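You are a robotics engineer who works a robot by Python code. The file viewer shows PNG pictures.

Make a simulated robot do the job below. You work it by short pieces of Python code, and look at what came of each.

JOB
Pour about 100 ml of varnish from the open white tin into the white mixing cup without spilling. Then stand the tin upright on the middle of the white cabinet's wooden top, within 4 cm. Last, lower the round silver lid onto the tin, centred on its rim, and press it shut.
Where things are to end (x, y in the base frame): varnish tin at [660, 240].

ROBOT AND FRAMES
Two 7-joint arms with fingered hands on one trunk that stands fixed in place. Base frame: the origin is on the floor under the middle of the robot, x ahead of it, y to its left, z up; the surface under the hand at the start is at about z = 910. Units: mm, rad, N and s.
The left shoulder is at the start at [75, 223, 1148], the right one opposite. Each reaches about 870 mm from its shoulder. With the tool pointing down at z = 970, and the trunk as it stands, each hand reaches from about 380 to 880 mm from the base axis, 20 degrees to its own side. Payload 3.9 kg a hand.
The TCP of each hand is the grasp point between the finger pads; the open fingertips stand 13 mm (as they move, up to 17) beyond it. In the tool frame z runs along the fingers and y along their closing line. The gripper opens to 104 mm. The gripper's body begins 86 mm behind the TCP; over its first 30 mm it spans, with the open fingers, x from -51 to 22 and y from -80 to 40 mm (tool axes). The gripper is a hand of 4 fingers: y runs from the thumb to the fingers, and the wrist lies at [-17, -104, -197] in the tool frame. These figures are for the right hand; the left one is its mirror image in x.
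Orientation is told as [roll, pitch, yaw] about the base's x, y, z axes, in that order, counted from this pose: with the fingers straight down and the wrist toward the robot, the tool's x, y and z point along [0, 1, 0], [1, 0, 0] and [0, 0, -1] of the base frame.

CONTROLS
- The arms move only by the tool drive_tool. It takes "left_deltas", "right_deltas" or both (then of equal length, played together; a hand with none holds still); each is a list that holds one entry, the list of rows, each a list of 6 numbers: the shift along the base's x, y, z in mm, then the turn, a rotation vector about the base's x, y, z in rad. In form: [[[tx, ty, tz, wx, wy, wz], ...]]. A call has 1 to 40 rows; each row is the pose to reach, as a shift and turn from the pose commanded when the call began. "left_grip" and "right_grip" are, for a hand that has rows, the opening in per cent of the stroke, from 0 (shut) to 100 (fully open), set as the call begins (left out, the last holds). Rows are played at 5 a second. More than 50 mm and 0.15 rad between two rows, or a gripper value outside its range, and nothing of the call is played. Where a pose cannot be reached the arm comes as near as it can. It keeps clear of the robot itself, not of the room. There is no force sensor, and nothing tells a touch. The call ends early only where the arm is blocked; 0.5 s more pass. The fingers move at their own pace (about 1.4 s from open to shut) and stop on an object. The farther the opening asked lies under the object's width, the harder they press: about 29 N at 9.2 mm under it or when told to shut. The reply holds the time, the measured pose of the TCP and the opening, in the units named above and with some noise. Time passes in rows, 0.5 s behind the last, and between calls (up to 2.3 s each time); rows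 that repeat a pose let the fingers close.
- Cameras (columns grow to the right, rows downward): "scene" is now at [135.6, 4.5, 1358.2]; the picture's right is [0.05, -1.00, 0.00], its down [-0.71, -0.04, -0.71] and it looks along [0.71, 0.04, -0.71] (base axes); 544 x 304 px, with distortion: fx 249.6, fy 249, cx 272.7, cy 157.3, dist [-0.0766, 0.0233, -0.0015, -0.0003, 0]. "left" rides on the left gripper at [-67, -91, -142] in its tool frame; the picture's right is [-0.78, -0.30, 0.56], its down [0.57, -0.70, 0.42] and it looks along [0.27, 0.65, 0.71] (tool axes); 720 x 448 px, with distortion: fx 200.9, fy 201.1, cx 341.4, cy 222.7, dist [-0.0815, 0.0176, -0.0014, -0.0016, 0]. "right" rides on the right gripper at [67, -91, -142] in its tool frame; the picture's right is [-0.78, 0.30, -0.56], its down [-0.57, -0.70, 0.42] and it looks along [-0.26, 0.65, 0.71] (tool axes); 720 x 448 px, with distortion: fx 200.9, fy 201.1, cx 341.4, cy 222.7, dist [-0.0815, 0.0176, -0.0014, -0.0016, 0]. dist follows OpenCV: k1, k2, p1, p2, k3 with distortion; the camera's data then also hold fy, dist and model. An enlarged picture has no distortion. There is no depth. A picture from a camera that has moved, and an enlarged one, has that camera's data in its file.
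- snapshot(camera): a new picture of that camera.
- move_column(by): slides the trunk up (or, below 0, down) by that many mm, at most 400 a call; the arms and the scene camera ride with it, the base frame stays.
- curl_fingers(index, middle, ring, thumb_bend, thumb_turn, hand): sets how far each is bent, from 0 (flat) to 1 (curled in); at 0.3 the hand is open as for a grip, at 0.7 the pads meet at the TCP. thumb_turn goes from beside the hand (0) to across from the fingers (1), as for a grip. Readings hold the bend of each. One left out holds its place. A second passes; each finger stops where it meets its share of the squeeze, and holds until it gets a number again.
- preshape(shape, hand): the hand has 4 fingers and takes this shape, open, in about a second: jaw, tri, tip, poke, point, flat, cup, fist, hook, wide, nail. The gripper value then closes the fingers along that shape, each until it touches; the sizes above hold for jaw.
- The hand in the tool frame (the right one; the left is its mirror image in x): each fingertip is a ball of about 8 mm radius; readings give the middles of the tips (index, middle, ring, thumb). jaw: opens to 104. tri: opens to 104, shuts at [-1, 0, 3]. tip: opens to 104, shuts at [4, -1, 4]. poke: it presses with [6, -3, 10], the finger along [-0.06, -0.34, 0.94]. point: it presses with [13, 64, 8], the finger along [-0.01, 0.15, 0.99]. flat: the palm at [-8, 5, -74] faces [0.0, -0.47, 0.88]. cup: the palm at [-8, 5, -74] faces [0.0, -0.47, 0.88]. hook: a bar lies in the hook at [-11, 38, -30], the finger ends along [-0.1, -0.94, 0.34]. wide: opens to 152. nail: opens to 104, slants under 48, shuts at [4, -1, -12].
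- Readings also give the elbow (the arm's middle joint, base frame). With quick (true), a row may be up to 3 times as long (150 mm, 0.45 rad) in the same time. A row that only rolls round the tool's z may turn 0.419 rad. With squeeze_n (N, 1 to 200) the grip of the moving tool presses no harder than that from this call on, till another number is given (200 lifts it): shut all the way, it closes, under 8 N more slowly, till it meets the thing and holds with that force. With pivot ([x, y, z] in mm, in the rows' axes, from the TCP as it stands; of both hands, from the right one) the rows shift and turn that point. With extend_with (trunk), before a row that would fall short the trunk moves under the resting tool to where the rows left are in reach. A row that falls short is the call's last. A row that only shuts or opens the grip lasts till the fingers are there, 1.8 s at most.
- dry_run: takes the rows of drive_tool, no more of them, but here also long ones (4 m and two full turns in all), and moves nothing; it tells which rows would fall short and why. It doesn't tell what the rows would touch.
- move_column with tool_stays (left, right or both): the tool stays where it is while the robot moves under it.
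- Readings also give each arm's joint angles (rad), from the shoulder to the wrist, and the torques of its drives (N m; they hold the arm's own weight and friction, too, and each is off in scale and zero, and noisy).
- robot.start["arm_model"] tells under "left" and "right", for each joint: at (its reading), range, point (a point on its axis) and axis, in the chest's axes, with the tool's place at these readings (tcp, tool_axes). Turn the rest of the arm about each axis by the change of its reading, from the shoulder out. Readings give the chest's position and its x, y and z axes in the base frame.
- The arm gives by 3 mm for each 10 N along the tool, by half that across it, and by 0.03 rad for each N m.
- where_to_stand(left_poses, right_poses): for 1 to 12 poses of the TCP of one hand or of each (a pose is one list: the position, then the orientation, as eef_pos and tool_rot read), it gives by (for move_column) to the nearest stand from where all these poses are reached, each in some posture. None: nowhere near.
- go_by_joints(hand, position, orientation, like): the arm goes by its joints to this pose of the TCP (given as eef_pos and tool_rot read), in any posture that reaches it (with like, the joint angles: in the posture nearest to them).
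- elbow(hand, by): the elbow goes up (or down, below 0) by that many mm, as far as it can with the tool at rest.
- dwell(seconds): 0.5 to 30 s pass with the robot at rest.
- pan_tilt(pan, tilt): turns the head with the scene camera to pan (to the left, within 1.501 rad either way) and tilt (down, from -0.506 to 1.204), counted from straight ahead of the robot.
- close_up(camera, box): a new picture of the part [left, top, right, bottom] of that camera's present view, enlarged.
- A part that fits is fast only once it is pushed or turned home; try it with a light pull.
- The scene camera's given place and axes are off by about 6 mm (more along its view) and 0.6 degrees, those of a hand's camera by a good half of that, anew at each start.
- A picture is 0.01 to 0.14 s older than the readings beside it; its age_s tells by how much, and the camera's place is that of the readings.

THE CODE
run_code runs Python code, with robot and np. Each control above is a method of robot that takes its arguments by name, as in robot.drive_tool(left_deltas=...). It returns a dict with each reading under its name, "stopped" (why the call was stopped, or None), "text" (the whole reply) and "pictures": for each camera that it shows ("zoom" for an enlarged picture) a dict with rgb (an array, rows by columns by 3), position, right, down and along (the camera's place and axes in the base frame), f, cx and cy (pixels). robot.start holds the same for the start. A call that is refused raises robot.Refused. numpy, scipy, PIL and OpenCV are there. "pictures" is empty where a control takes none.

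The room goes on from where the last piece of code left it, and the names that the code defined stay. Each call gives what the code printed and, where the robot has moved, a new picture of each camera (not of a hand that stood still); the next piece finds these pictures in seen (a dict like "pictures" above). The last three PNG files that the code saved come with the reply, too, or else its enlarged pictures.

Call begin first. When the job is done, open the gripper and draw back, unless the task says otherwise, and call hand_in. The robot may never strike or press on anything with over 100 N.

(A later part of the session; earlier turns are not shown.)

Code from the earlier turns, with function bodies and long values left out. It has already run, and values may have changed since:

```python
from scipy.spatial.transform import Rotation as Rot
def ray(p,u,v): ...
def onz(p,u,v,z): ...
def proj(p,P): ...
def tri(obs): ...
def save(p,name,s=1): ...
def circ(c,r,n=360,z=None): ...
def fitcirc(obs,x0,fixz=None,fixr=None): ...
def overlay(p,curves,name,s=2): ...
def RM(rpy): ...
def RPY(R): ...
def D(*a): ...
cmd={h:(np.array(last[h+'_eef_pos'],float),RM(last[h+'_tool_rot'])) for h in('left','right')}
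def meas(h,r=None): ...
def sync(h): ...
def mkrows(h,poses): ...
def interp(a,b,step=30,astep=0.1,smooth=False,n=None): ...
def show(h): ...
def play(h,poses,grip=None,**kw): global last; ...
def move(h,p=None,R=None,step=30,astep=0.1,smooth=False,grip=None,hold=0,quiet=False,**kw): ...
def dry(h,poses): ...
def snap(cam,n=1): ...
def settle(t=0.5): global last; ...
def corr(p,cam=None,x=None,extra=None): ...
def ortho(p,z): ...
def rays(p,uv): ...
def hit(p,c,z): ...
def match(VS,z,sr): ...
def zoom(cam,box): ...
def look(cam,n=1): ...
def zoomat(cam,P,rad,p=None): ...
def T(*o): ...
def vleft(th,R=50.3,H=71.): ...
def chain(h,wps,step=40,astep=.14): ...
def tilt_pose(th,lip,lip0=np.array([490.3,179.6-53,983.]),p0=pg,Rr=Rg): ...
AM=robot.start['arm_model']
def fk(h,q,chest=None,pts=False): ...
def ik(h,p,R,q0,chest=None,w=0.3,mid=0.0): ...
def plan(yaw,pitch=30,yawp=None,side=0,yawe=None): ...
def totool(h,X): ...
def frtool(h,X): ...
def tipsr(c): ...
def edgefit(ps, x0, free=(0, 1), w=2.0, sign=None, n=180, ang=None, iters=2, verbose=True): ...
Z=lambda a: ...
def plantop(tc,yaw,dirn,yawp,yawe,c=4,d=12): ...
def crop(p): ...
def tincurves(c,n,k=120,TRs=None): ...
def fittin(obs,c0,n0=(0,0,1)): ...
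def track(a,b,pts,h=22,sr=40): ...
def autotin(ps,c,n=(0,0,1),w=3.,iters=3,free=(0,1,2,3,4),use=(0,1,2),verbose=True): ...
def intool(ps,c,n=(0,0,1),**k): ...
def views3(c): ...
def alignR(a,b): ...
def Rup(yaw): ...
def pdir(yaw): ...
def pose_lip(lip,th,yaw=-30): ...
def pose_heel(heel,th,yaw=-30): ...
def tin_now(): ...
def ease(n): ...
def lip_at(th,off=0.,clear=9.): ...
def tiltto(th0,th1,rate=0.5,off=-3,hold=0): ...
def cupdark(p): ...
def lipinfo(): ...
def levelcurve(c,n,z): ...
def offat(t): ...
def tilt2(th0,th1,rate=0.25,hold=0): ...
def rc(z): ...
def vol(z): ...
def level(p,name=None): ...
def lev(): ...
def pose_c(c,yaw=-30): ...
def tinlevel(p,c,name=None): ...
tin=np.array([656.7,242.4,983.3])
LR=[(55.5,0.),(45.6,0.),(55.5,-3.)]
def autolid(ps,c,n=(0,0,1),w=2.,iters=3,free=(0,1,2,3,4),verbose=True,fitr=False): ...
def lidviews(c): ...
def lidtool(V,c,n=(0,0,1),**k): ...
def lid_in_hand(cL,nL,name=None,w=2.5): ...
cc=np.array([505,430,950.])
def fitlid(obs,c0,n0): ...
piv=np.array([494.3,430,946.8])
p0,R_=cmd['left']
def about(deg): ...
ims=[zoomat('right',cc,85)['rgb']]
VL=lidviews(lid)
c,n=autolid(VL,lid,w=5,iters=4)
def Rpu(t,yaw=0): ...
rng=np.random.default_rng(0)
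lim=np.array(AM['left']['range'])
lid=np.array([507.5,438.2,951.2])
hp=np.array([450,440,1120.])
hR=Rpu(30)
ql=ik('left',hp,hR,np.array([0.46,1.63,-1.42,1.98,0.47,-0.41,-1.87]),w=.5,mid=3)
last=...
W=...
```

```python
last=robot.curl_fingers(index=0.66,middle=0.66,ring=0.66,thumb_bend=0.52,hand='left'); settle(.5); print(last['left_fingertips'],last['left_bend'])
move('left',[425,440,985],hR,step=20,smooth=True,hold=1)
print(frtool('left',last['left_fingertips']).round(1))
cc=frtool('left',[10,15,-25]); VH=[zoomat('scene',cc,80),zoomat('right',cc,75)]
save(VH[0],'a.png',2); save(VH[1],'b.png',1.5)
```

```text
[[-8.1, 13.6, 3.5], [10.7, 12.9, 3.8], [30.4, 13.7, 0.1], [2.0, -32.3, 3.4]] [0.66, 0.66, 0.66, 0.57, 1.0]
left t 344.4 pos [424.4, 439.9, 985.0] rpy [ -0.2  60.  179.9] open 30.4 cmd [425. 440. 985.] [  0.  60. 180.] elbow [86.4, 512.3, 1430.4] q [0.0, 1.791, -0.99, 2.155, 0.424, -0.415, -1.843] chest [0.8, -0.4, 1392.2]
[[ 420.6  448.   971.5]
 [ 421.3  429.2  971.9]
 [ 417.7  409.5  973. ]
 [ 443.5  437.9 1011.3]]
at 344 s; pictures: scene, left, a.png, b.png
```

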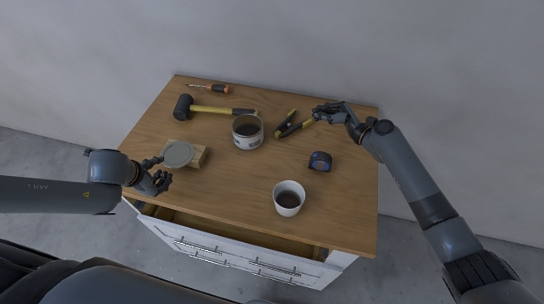

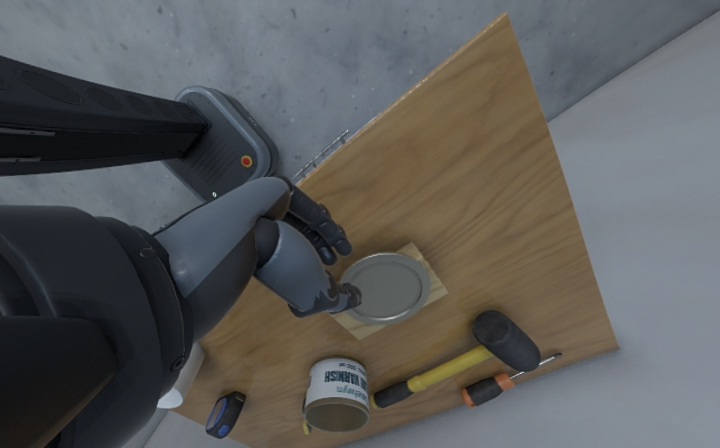

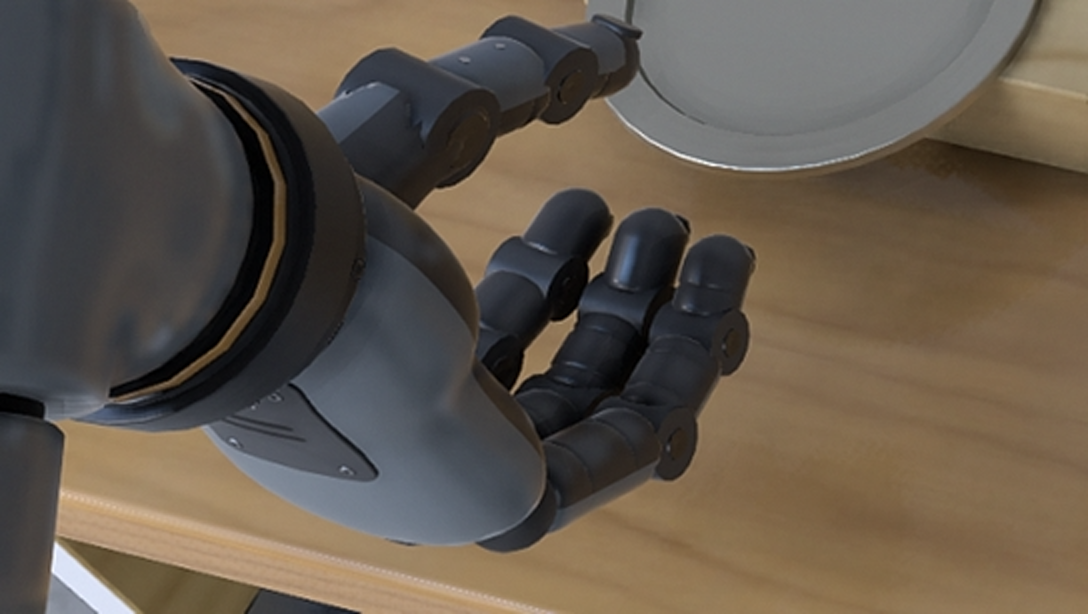

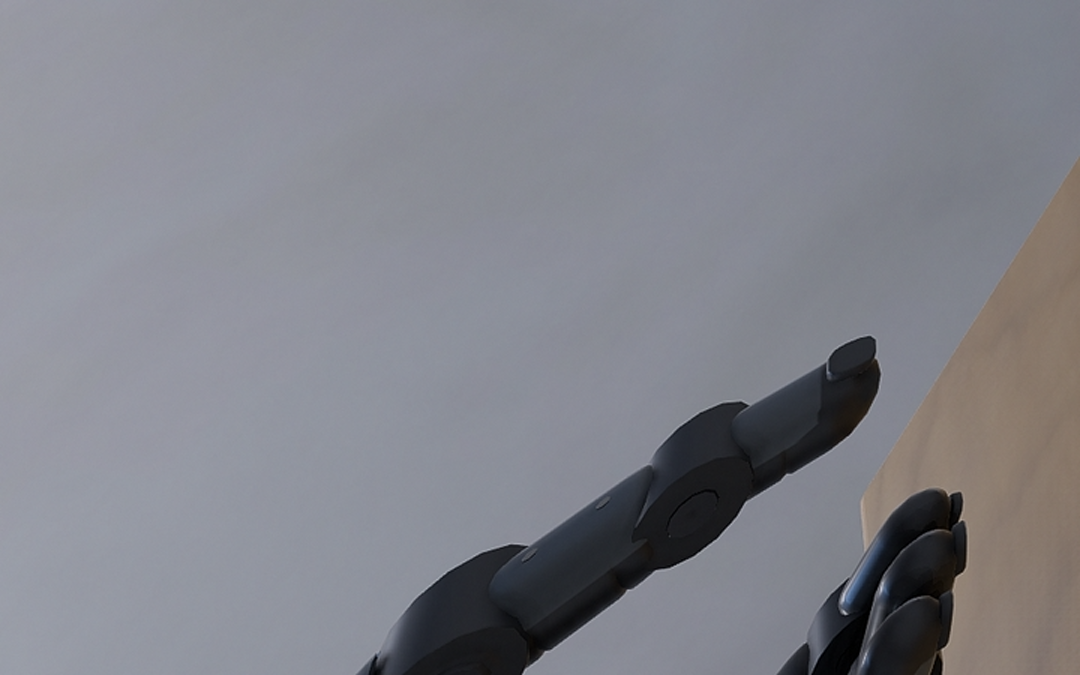

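```python
tg=(np.array([630,40,1075.]),RM(D(78,0,28))); t=dry('right',chain('right',[tg])); print(t)
if 'every row' in t: move('right',*tg,step=15,astep=.07,hold=2)
VH=[zoomat('scene',cc,80),zoomat('right',cc,85)]
save(VH[0],'a.png',2); save(VH[1],'b.png',1.5)
```

```text
every row is in reach
right fingertips at the last pose, as now bent (base frame): [[630.0, 46.0, 1081.0], [632.0, 42.0, 1064.0], [636.0, 36.0, 1046.0], [628.0, 40.0, 1074.0]]
right t 346.4 pos [630.1, 40.7, 1075.0] rpy [77.8 -0.1 27.7] open 0.2 cmd [ 630.   40. 1075.] [78.  0. 28.] elbow [301.7, -258.3, 1211.9] q [0.756, 0.272, -0.386, 0.874, 1.943, -1.089, -0.113] chest [0.5, -0.6, 1392.2]
at 346 s; pictures: scene, right, a.png, b.png
```

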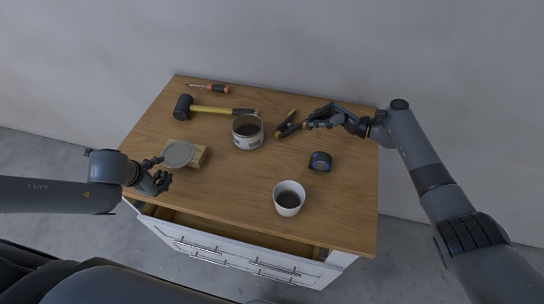

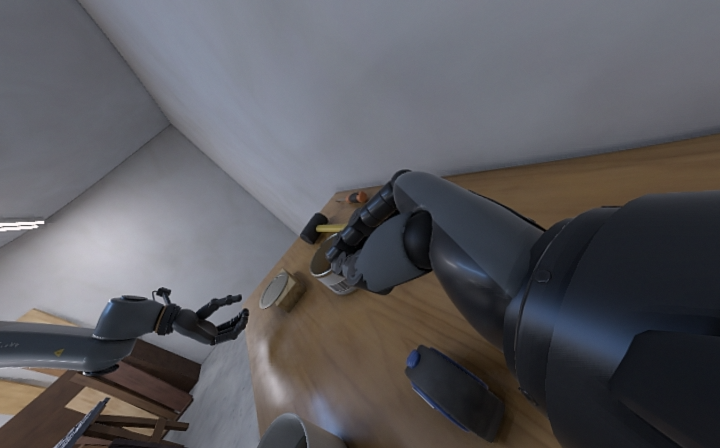

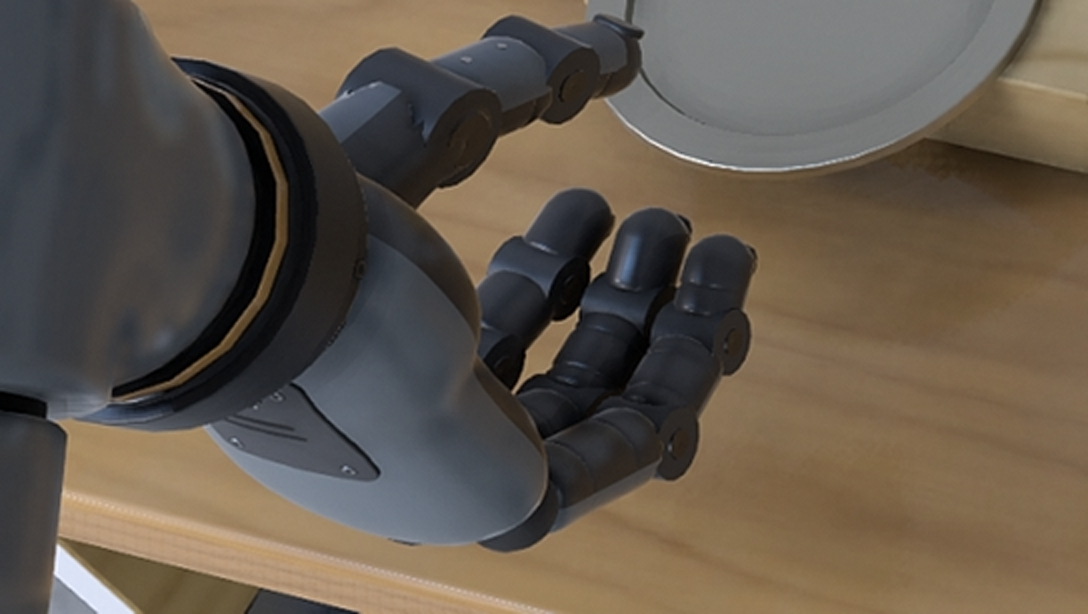

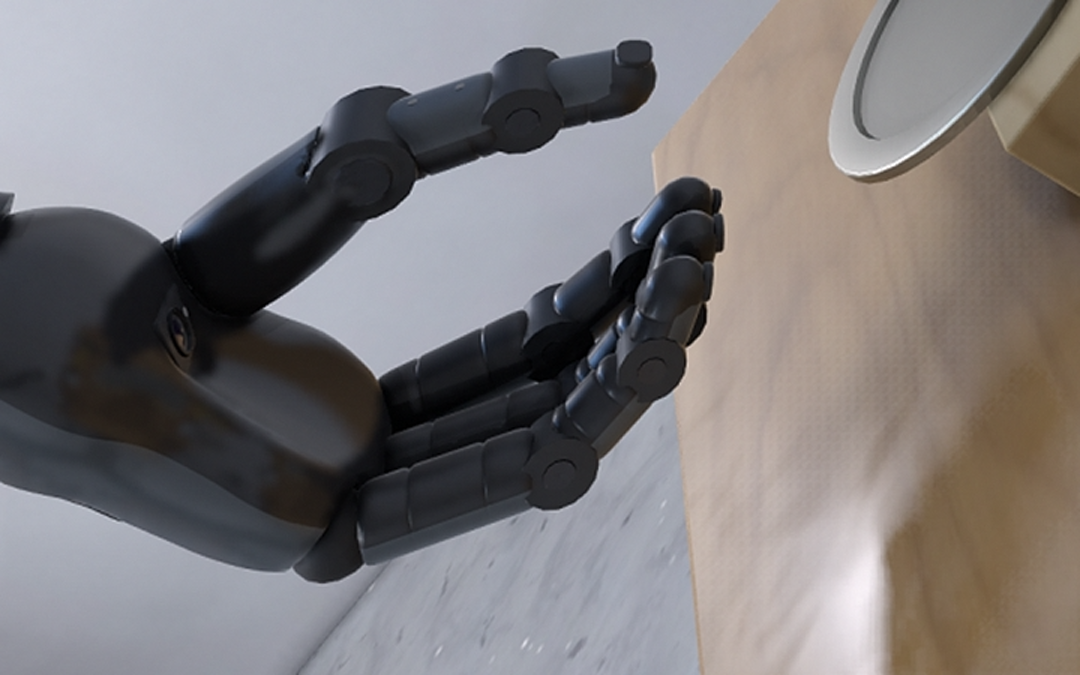

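```python
for nm,a,b in [('ring dip',(732,341),(655,370)),('ring pip',(677,441),(560,474)),('th ip',(570,87),(524,122)),('th mcp',(468,135),(362,181)),('idx dip',(568,287),(632,265)),('idx pip',(508,362),(555,352))]:
    X,e=T((VH[0],*a,2),(VH[1],*b,1.5)); print(nm,X,e,totool('left',X).round(1))
for uv in[(706,320)]:
    dd=ray(VH[1],(uv[0]+.5)/1.5-.5,(uv[1]+.5)/1.5-.5); o=VH[1]['position']; print('mid dip outer',(o+dd*(429-o[1])/dd[1]).round(1))
print(frtool('left',last['left_fingertips']).round(1), last['left_eef_pos'])
```

```text
ring dip [402.1 398.8 966.5] [0.2 0.2] [41.  27.5 -9.9]
ring pip [374.6 396.4 969.8] [0.3 0.3] [ 43.4  38.4 -35.4]
th ip [ 425.6  428.5 1024. ] [0. 0.] [ 11.2 -34.  -18.2]
th mcp [ 398.2  427.5 1045.1] [0.2 0.2] [ 12.2 -38.6 -52.5]
idx dip [404.1 438.5 973.3] [1.3 1.3] [  1.3  20.7 -11.5]
idx pip [380.3 437.9 976.2] [0.7 0.7] [  1.9  30.1 -33.6]
mid dip outer [405.5 429.  952.1]
[[ 420.6  447.9  972. ]
 [ 421.3  429.1  972.4]
 [ 417.7  409.4  973.5]
 [ 443.5  437.8 1011.8]] [424.4, 439.8, 985.5]
at 346 s; pictures: none, as the robot has not moved
```

```python
move('left',[425,444,960],step=8,squeeze_n=15)
move('left',[430,444,948.5],step=4,hold=1); print(last['left_bend'],frtool('left',last['left_fingertips']).round(1),last['left_joint torques'])
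move('left',[448,444,948.5],step=4,hold=1); print(frtool('left',last['left_fingertips']).round(1),last['left_joint torques'])
cc=np.array([455,438,945.]); VH=[zoomat('scene',cc,80),zoomat('right',cc,70),zoomat('left',cc+[30,0,0],80)]
for p,nm in zip(VH,'abc'): save(p,nm+'.png',1.5)
```

```text
left t 347.6 pos [426.0, 443.9, 959.4] rpy [ -0.2  60.  179.9] open 30.4 cmd [425. 444. 960.] [  0.  60. 180.] elbow [86.3, 514.4, 1404.9] q [-0.003, 1.702, -1.005, 2.08, 0.393, -0.417, -1.864] chest [0.8, -0.3, 1392.2]
left t 348.7 pos [430.0, 443.6, 947.5] rpy [ -0.2  60.  179.9] open 30.4 cmd [430.  444.  948.5] [  0.  60. 180.] elbow [89.1, 512.1, 1391.0] q [0.016, 1.655, -1.019, 2.044, 0.403, -0.428, -1.894] chest [0.9, -0.4, 1392.2]
[0.66, 0.66, 0.66, 0.57, 1.0] [[426.2 451.7 934. ]
 [426.9 432.9 934.4]
 [423.3 413.2 935.5]
 [449.1 441.6 973.8]] [3.96, 11.21, 5.85, 2.25, -0.6, -0.03, -0.2]
left t 350.0 pos [447.6, 443.1, 947.8] rpy [-1.000e-01  6.000e+01  1.799e+02] open 30.4 cmd [448.  444.  948.5] [  0.  60. 180.] elbow [93.0, 511.8, 1382.4] q [0.089, 1.621, -1.047, 2.014, 0.49, -0.452, -1.97] chest [1.1, -0.4, 1392.2]
[[443.8 451.2 934.3]
 [444.5 432.4 934.7]
 [440.9 412.7 935.8]
 [466.7 441.1 974.1]] [5.92, 11.26, 5.58, 2.22, -0.58, -0.07, -0.16]
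at 350 s; pictures: scene, left, a.png, b.png, c.png
```

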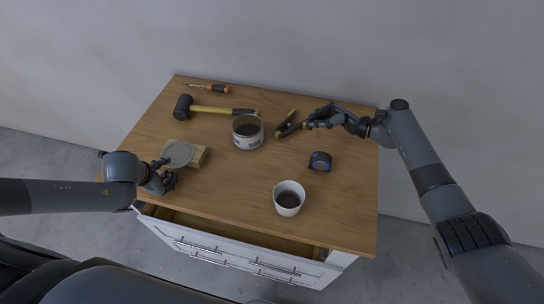

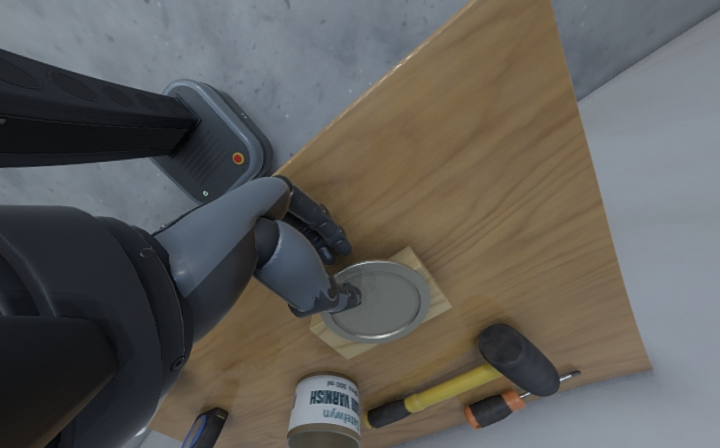

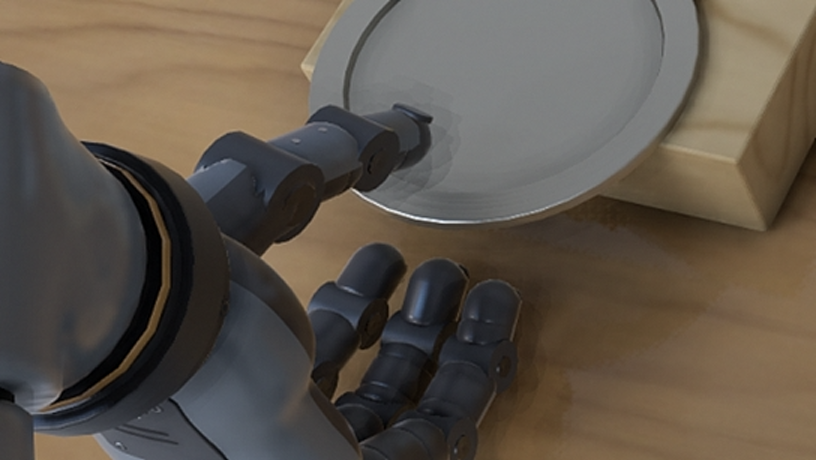

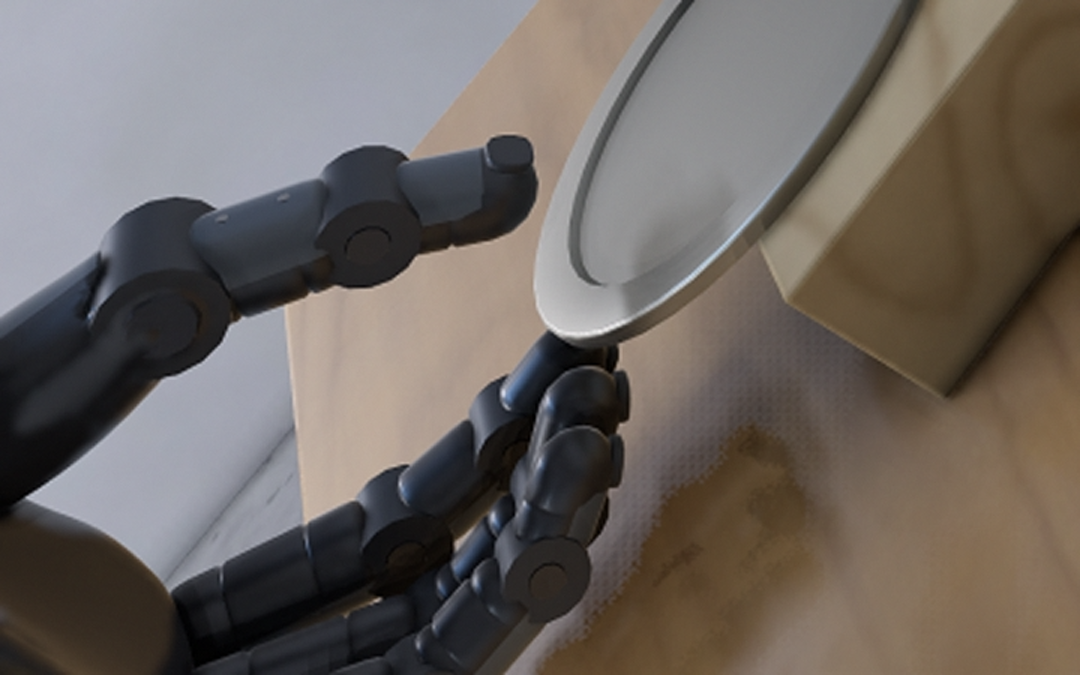

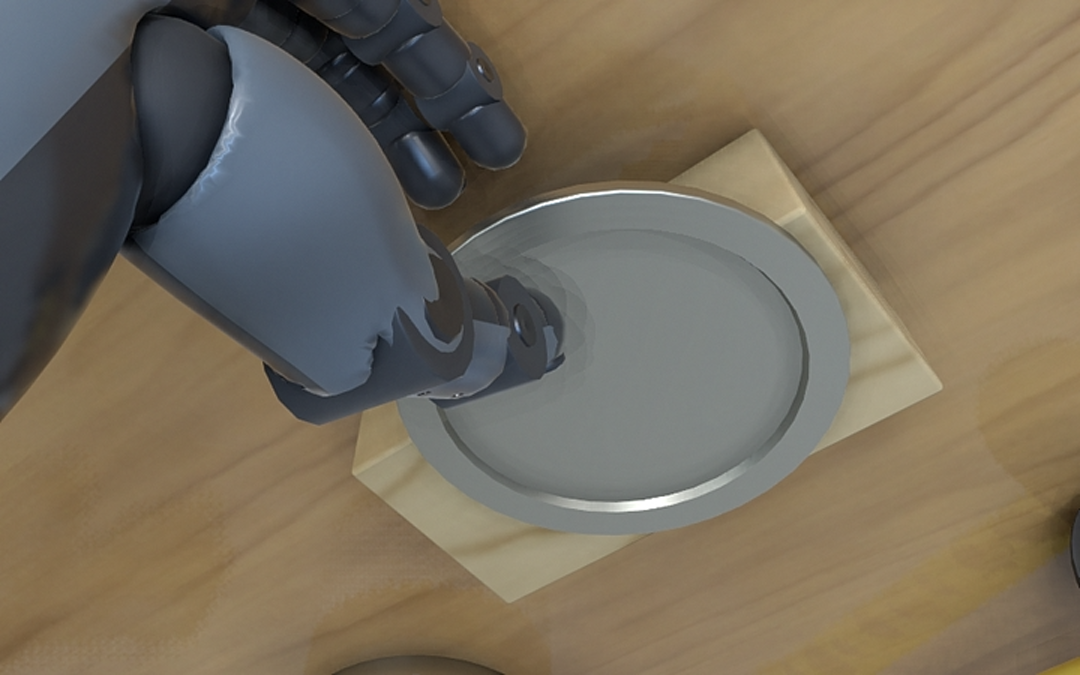

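```python
move('left',[471.5,444,948.5],step=4,hold=1); print(frtool('left',last['left_fingertips']).round(1))
move('left',[471.5,444,952.5],step=2,hold=1); print(frtool('left',last['left_fingertips']).round(1))
last=robot.curl_fingers(thumb_bend=0.62,hand='left'); print(last['left_bend'],frtool('left',last['left_fingertips']).round(1))
last=robot.curl_fingers(thumb_bend=0.85,hand='left'); print(last['left_bend'],last['left_fingertips'],frtool('left',last['left_fingertips']).round(1))
settle(1); print(last['left_bend'],last['left_fingertips'],last['left_opening'],last['left_joint torques'])
cc=np.array([490,438,945.]); VH=[zoomat('scene',cc,80),zoomat('right',cc,70),zoomat('left',cc+[15,0,0],80)]
c,n=lidtool(VH,lid,w=3)
for p,nm in zip(VH,'abc'): save(p,nm+'.png',1.5)
```

```text
left t 351.6 pos [471.1, 444.6, 949.0] rpy [ -0.2  60.  179.9] open 30.4 cmd [471.5 444.  948.5] [  0.  60. 180.] elbow [107.2, 512.2, 1371.6] q [0.18, 1.578, -1.075, 1.972, 0.599, -0.487, -2.065] chest [0.9, -0.4, 1392.2]
[[467.3 452.7 935.5]
 [468.  433.9 935.9]
 [464.4 414.2 937. ]
 [490.2 442.6 975.3]]
left t 352.3 pos [471.5, 443.0, 952.0] rpy [ -0.2  60.  179.9] open 30.4 cmd [471.5 444.  952.5] [  0.  60. 180.] elbow [107.3, 511.0, 1376.5] q [0.183, 1.588, -1.073, 1.984, 0.606, -0.49, -2.065] chest [0.8, -0.5, 1392.2]
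[[467.7 451.1 938.5]
 [468.4 432.3 938.9]
 [464.8 412.6 940. ]
 [490.6 441.  978.3]]
[0.66, 0.66, 0.66, 0.62, 1.0] [[467.8 451.2 938.5]
 [468.5 432.4 938.9]
 [464.9 412.7 940. ]
 [484.5 443.2 967.9]]
[0.65, 0.66, 0.65, 0.67, 1.0] [[-8.5, 15.0, 4.0], [10.7, 12.9, 3.8], [31.2, 15.2, 0.5], [-4.4, -1.3, -2.9]] [[470.3 452.2 938.7]
 [471.1 433.  940.5]
 [467.  412.5 940. ]
 [472.3 448.  956.3]]
[0.64, 0.65, 0.65, 0.68, 1.0] [[-7.3, 13.7, 5.1], [10.4, 13.2, 5.6], [31.4, 14.6, 0.2], [-4.4, -1.3, -2.9]] 2.5 [3.77, 10.7, 4.94, 1.67, -0.21, -0.19, 0.0]
lid [507.3 438.5 950.3] lean [-3.4 -0.2] dr [0. 0.] med 0.26 295
   in tool [  4.4 -13.8  32.8] [ -0.3 -48. ] tip depth [-7.9 -7.9 -6.2  9. ] r [40.  38.  50.6 37.8]
at 355 s; pictures: scene, left, a.png, b.png, c.png
```

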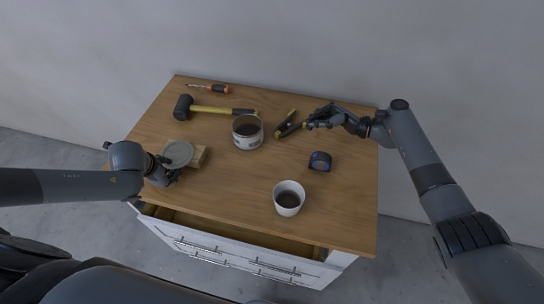

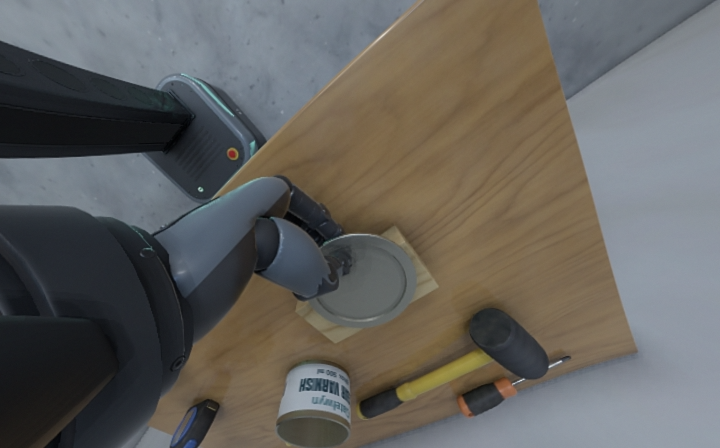

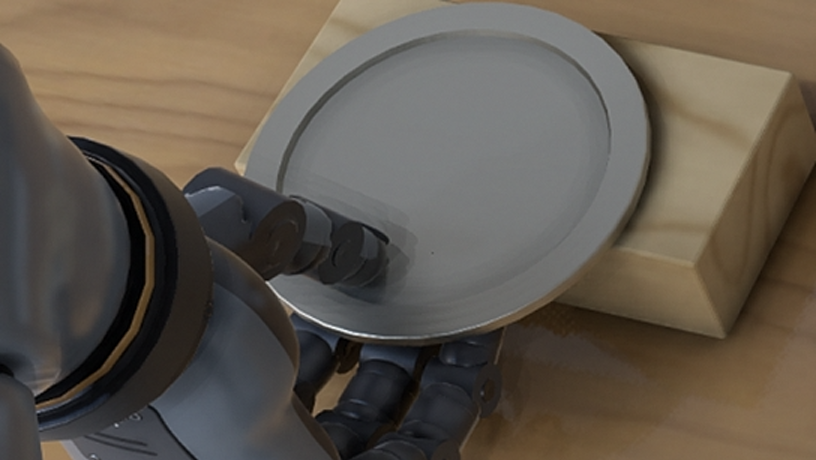

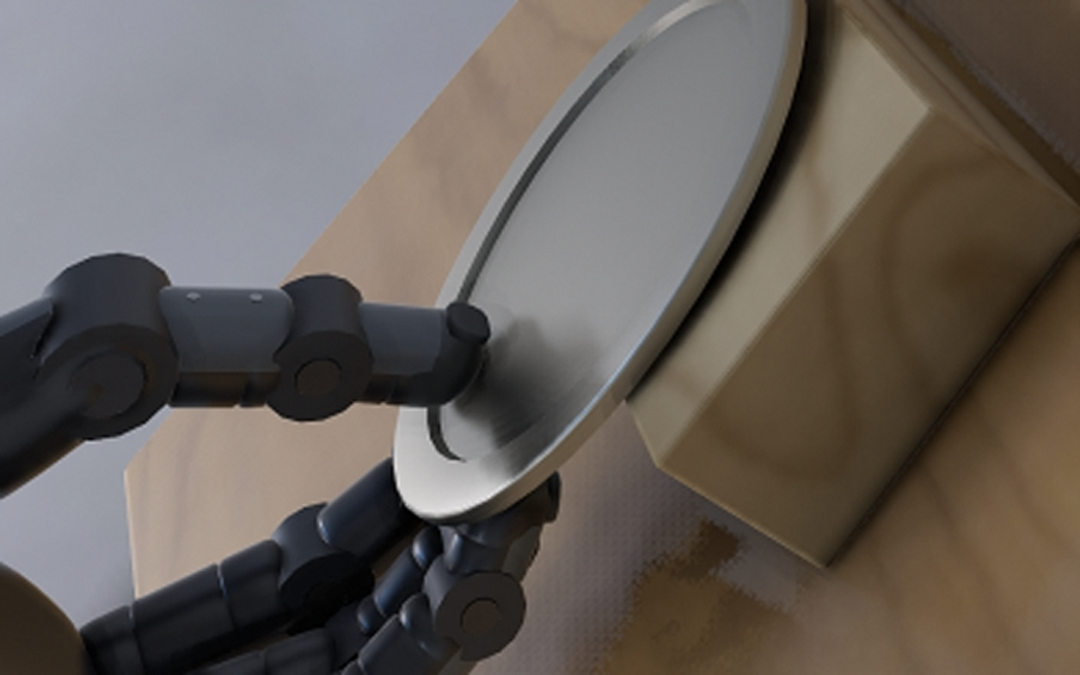

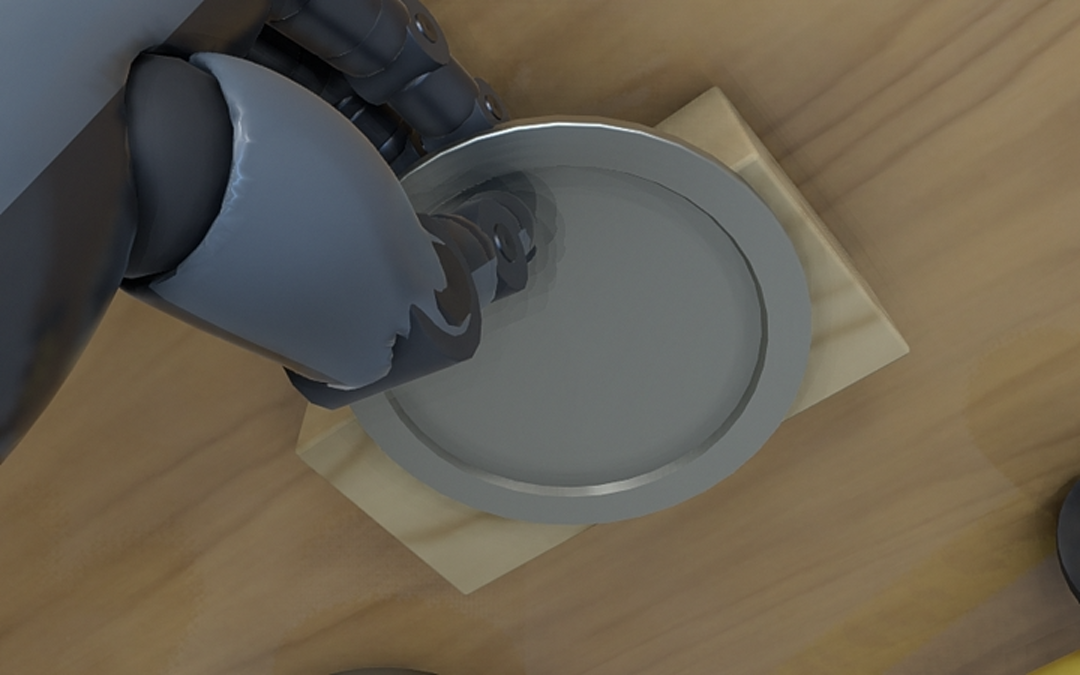

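```python
LB=[300,200,450,345]
def lid_in_hand(cL,nL,name=None,w=3):
    p,R=meas('left'); z=zoom('left',LB)
    c,n=autolid([z],p+R@cL,R@nL,w=w,iters=4,verbose=False)
    cl=(c-p)@R; nl=n@R; F=np.array(last['left_fingertips'])
    print(last['t'],'in hand',cl.round(1),'world',c.round(1),'lean',np.degrees(n[:2]).round(1),'tip h',((F-cl)@nl).round(1),'r',np.linalg.norm(np.cross(F-cl,nl),axis=1).round(1))
    if name: overlay(z,tincurves(c,n,90,LR[:2])[0],name,1.5)
    return cl,nl
cL=totool('left',c); nL=n@meas('left')[1]
cL,nL=lid_in_hand(cL,nL)
for zz in(956,960,966):
    move('left',[471.5,444,zz],step=2,hold=1,quiet=True); cL,nL=lid_in_hand(cL,nL)
settle(3); cL,nL=lid_in_hand(cL,nL); settle(4); cL,nL=lid_in_hand(cL,nL,'c.png'); print(last['left_fingertips'])
save(zoomat('right',cc+[10,0,10],75),'b.png',1.5); save(zoomat('scene',cc+[10,0,10],85),'a.png',1.5)
```

```text
355.5 in hand [  2.1 -16.3  33.2] world [508.9 440.8 952.2] lean [-3.8  0.6] tip h [-9.4 -9.6 -8.2  7.5] r [41.1 40.1 53.2 38.9]
356.3 in hand [  2.9 -14.6  32.9] world [508.6 441.4 953.2] lean [-1.9  2.6] tip h [-9.  -8.9 -7.5  7.3] r [39.9 37.4 50.5 37.9]
356.9 in hand [  2.  -14.   32.5] world [506.9 441.4 956.8] lean [-0.3  5.3] tip h [-9.3 -8.8 -8.4  7.4] r [39.  38.5 49.1 37.4]
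358.2 in hand [  1.8 -11.6  31.3] world [504.2 441.5 961.1] lean [3.7 6.1] tip h [-10.8 -13.8 -15.6   3.6] r [36.8 37.8 49.  38.1]
361.2 in hand [  0.8 -12.1  27.4] world [501.1 442.3 963.5] lean [6.9 5.5] tip h [-14.8 -17.6 -17.7  -0.2] r [32.8 32.5 45.4 35.2]
365.2 in hand [ 1.9 -8.1 34.3] world [505.1 441.3 956.7] lean [5.  3.9] tip h [-7.6 -9.8 -9.2  7.2] r [37.6 37.3 49.3 39.7]
[[-7.7, 14.6, 4.9], [11.0, 15.5, 5.1], [31.4, 15.1, 1.0], [-5.4, 2.2, -4.1]]
at 365 s; pictures: scene, left, c.png, b.png, a.png
```

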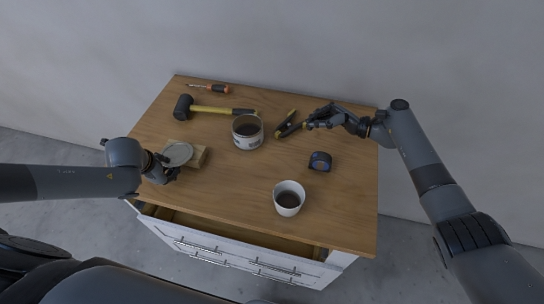

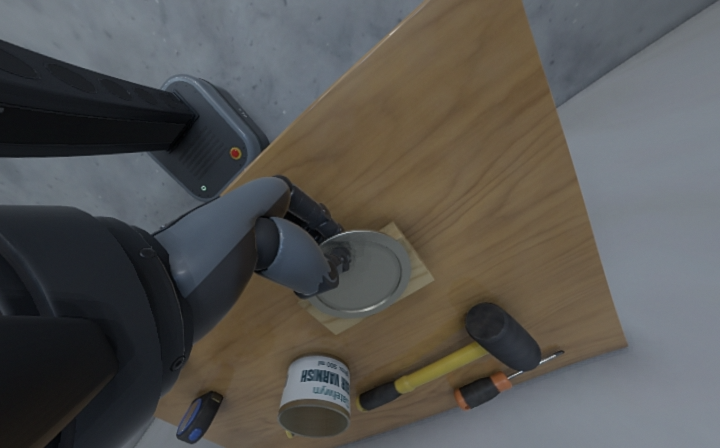

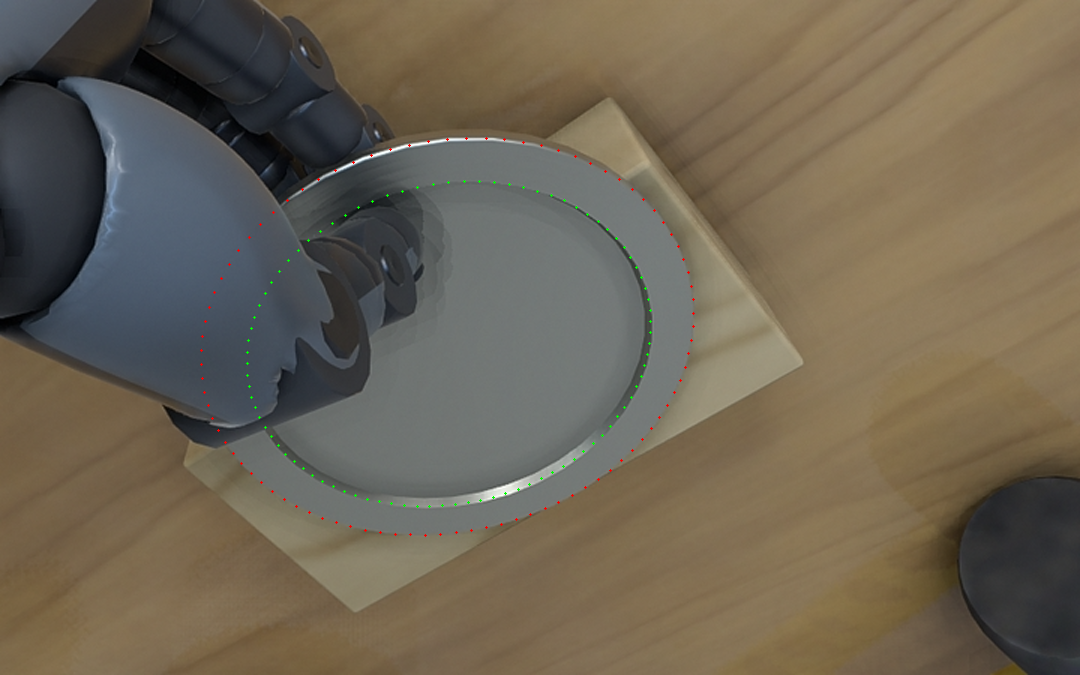

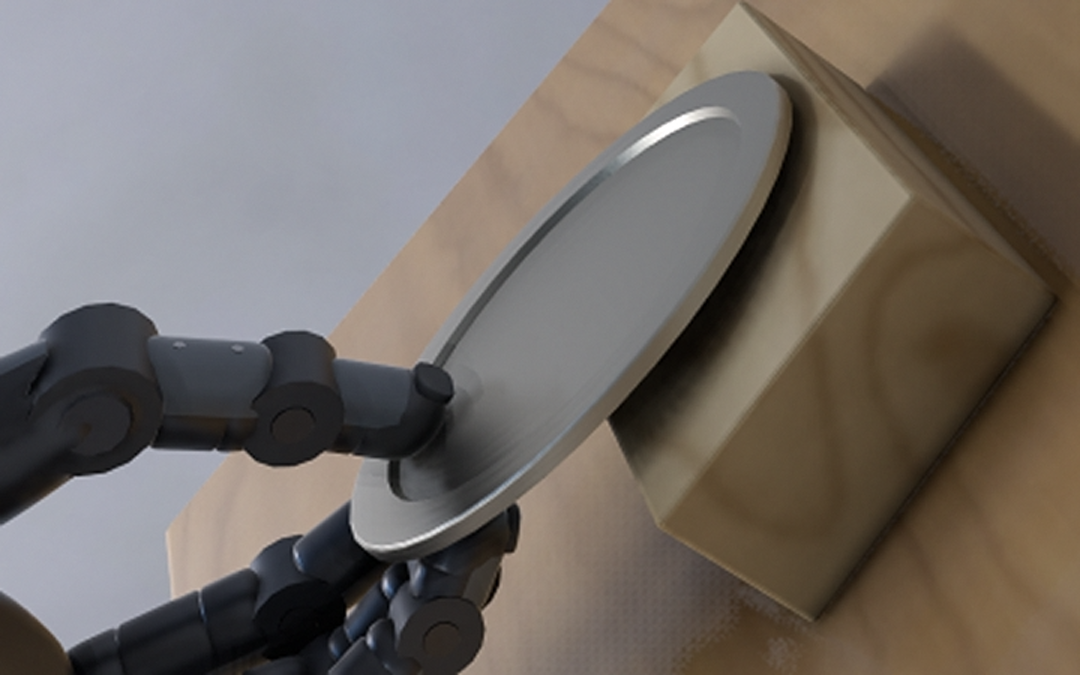

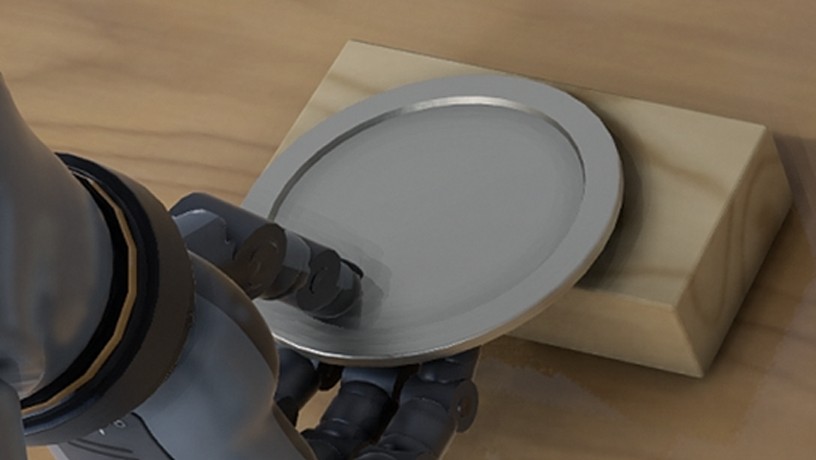

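```python
for zz,t in((969,26),(972,22),(976,18)):
    move('left',[471.5,444,zz],Rpu(t),step=2,astep=.025,hold=1,quiet=True); cL,nL=lid_in_hand(cL,nL,w=4); print('   ',last['left_fingertips'])
b0=zoom('left',LB); settle(3); cL,nL=lid_in_hand(cL,nL,'c.png'); print(last['left_fingertips'])
save(zoomat('right',cc+[10,0,15],75),'b.png',1.5); save(zoomat('scene',cc+[10,0,15],85),'a.png',1.5)
```

```text
366.0 in hand [ 2.  -7.1 33.8] world [504.8 442.  960.1] lean [4.5 5.9] tip h [ -8.4  -9.6 -10.8   5.9] r [36.4 36.1 47.5 39.5]
    [[-7.7, 14.6, 4.9], [10.9, 14.0, 4.3], [31.0, 14.3, 1.0], [-5.6, 2.5, -4.2]]
367.1 in hand [ 0.5 -8.1 33. ] world [505.5 442.6 967.7] lean [0.7 6.1] tip h [ -9.9 -11.2 -12.5   4.3] r [35.7 36.  47.9 38.9]
    [[-7.7, 14.6, 4.9], [10.9, 14.0, 4.3], [31.0, 14.3, 1.0], [-5.6, 2.5, -4.2]]
368.1 in hand [ 1.6 -7.8 34.4] world [506.  442.9 973.3] lean [-3.2  6.7] tip h [ -9.  -10.3 -11.7   5.2] r [37.1 36.9 48.3 40.3]
    [[-7.7, 14.6, 4.9], [10.9, 14.0, 4.3], [31.0, 14.3, 1.0], [-5.6, 2.5, -4.2]]
371.1 in hand [ 1.6 -7.8 34.2] world [505.9 442.8 973.3] lean [-3.2  6.6] tip h [ -9.2 -10.5 -11.8   5.1] r [37.  36.7 48.1 40.1]
[[-7.7, 14.6, 4.9], [10.9, 14.0, 4.3], [31.0, 14.3, 1.0], [-5.6, 2.5, -4.2]]
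at 371 s; pictures: scene, left, c.png, b.png, a.png
```

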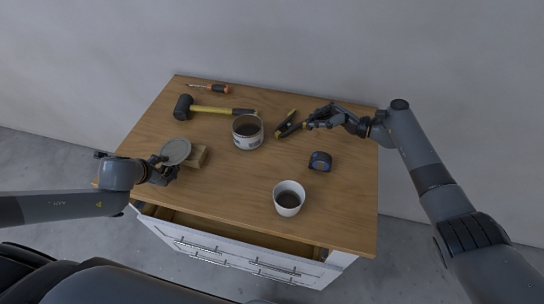

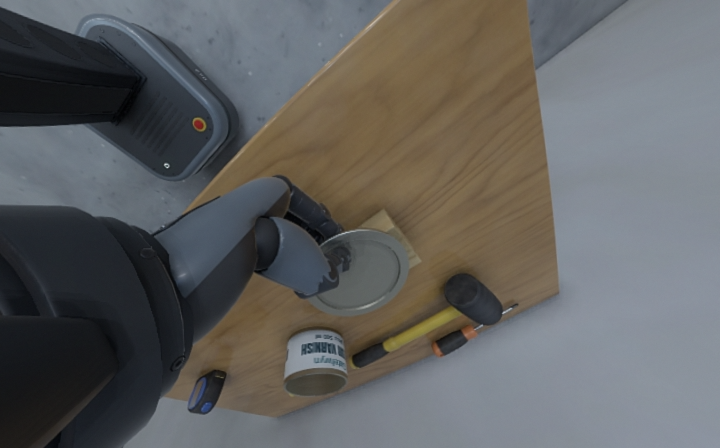

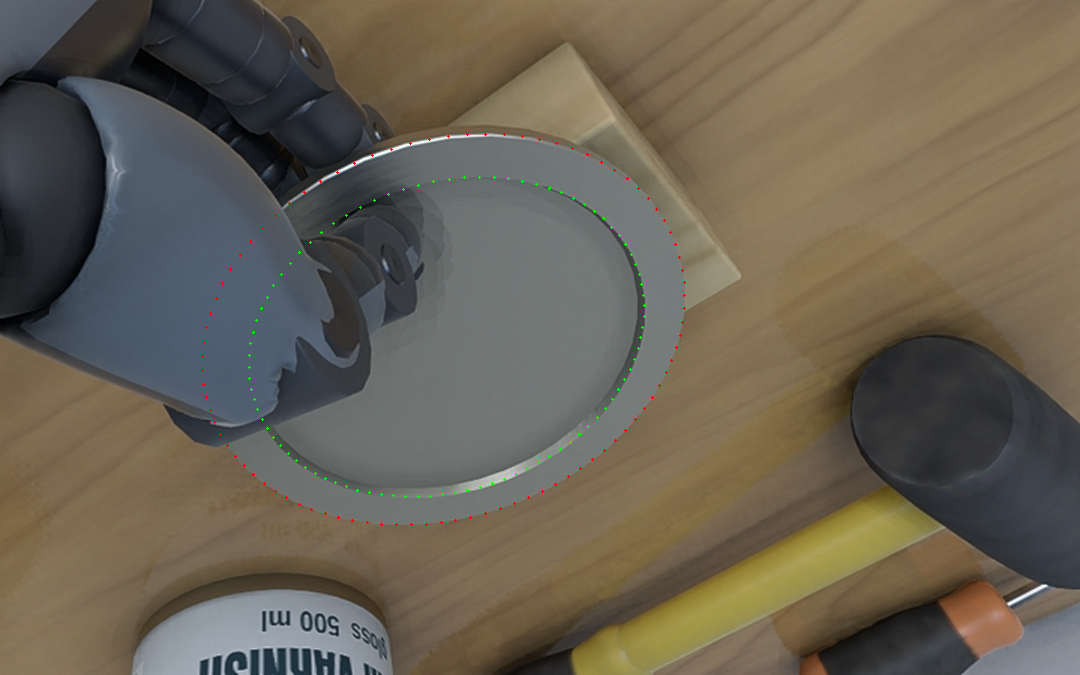

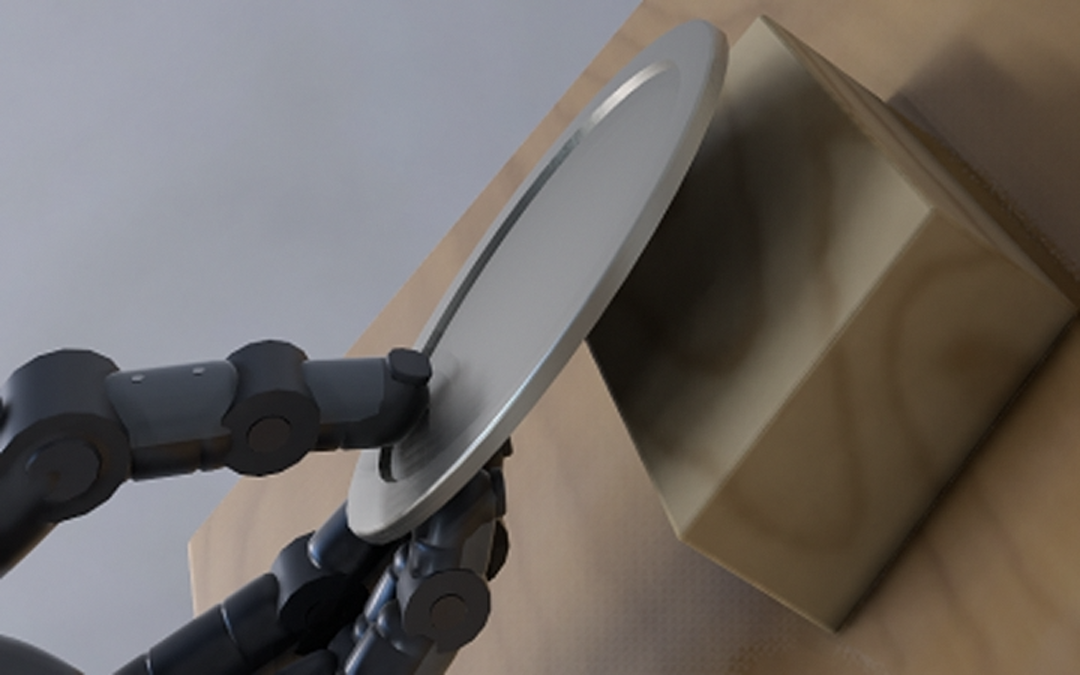

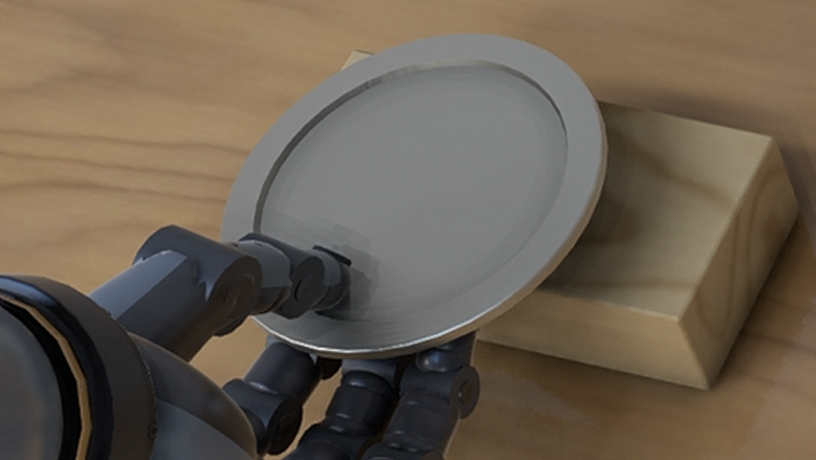

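```python
def pose_lid(c,yaw=0):
    R=Rpu(21,yaw); R=alignR(R@nL,np.array([0,0,1.]))@R
    return (np.array(c,float)-R@cL,R)
W=[pose_lid([506,440,1015]),pose_lid([580,260,1020]),pose_lid([626,242.4,1005]),pose_lid([626,242.4,987])]
print(dry('left',chain('left',W)))
move('left',*W[0],step=8,astep=.03,smooth=True,hold=1); cL,nL=lid_in_hand(cL,nL)
move('right',[670,30,1070],RM(D(78,0,0)),step=15,astep=.08)
move('left',*pose_lid([580,260,1020]),step=15,smooth=True); cL,nL=lid_in_hand(cL,nL)
move('left',*pose_lid([624,242.4,1002]),step=8,smooth=True,hold=1); cL,nL=lid_in_hand(cL,nL)
cc=np.array([635,242,985.]); VH=[zoomat('scene',cc,95),zoomat('right',cc,85),zoomat('left',cc,85)]
c,n=lidtool(VH,frtool('left',cL),meas('left')[1]@nL,w=3)
for p in VH: autolid([p],c,n,free=(0,1),w=3); autotin([p],tin,free=(0,1),use=(1,2))
for p,nm in zip(VH,'abc'): overlay(p,tincurves(c,n,90,LR[:1])[0]+tincurves(tin,[0,0,1],90)[0][:2],nm+'.png',1.5)
```

```text
every row is in reach
left fingertips at the last pose, as now bent (base frame): [[590.0, 253.0, 977.0], [590.0, 234.0, 977.0], [587.0, 214.0, 975.0], [587.0, 250.0, 992.0]]
left t 373.2 pos [471.2, 441.5, 1020.4] rpy [-17.2  67.8 163.8] open 1.1 cmd [ 471.2  441.1 1020.2] [-17.3  67.9 163.9] elbow [85.2, 510.9, 1414.4] q [-0.051, 1.731, -0.859, 2.124, 0.218, -0.515, -1.74] chest [0.2, -1.1, 1392.5]
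373.2 in hand [ 1.6 -8.7 35.1] world [ 507.   440.3 1015.6] lean [-0.1 -0.1] tip h [ -9.6 -10.9 -12.2   4.7] r [38.  37.8 49.1 41.2]
right t 375.0 pos [670.2, 30.6, 1068.8] rpy [77.9  0.2  0.2] open 0.2 cmd [ 670.   30. 1070.] [78.  0.  0.] elbow [244.3, -296.3, 1171.4] q [0.524, 0.372, -0.531, 1.309, 1.7, -0.436, 0.295] chest [0.0, -1.1, 1392.7]
left t 379.6 pos [544.8, 262.2, 1026.0] rpy [-17.1  68.  163.7] open 1.1 cmd [ 544.2  261.  1024.8] [-16.8  67.8 164.3] elbow [166.6, 472.0, 1275.8] q [0.367, 1.166, -1.019, 2.129, 0.311, -1.131, -1.927] chest [0.2, -1.2, 1392.7]
379.6 in hand [ 0.8 -7.2 34.7] world [ 579.7  261.8 1020.2] lean [-0. -0.] tip h [ -8.6  -9.9 -11.2   5.6] r [36.9 37.1 48.8 40.2]
left t 382.1 pos [588.7, 242.6, 1008.0] rpy [-17.2  67.9 163.8] open 1.1 cmd [ 589.1  242.6 1007.8] [-17.   67.9 164.1] elbow [200.2, 445.2, 1254.1] q [0.473, 1.019, -1.058, 1.948, 0.339, -1.124, -1.974] chest [0.3, -1.2, 1392.6]
382.1 in hand [ 1.5 -7.6 33.8] world [ 622.9  241.6 1002.7] lean [0.1 0.2] tip h [ -9.1 -10.5 -11.9   5.1] r [36.4 36.2 47.8 39.6]
lid [ 623.1  241.4 1002.1] lean [0.8 0.7] dr [0. 0.] med 0.38 266
   in tool [ 1.8 -7.1 34.2] [ -7.  -53.3] tip depth [ -8.9 -10.4 -12.    5.3] r [36.6 36.2 47.6 39.9]
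lid [ 621.3  237.5 1002.1] lean [0.8 0.7] dr [0. 0.] med 0.31 108
tin [657.2 242.4 983.3] lean [0. 0.] med 0.08 20
lid [ 623.   241.1 1002.1] lean [0.8 0.7] dr [0. 0.] med 0.39 100
tin [657.8 245.  983.3] lean [0. 0.] med 0.24 110
lid [ 624.4  241.7 1002.1] lean [0.8 0.7] dr [0. 0.] med 0.24 153
tin [659.2 245.6 983.3] lean [0. 0.] med 0.1 32
at 382 s; pictures: scene, right, left, a.png, b.png, c.png
```

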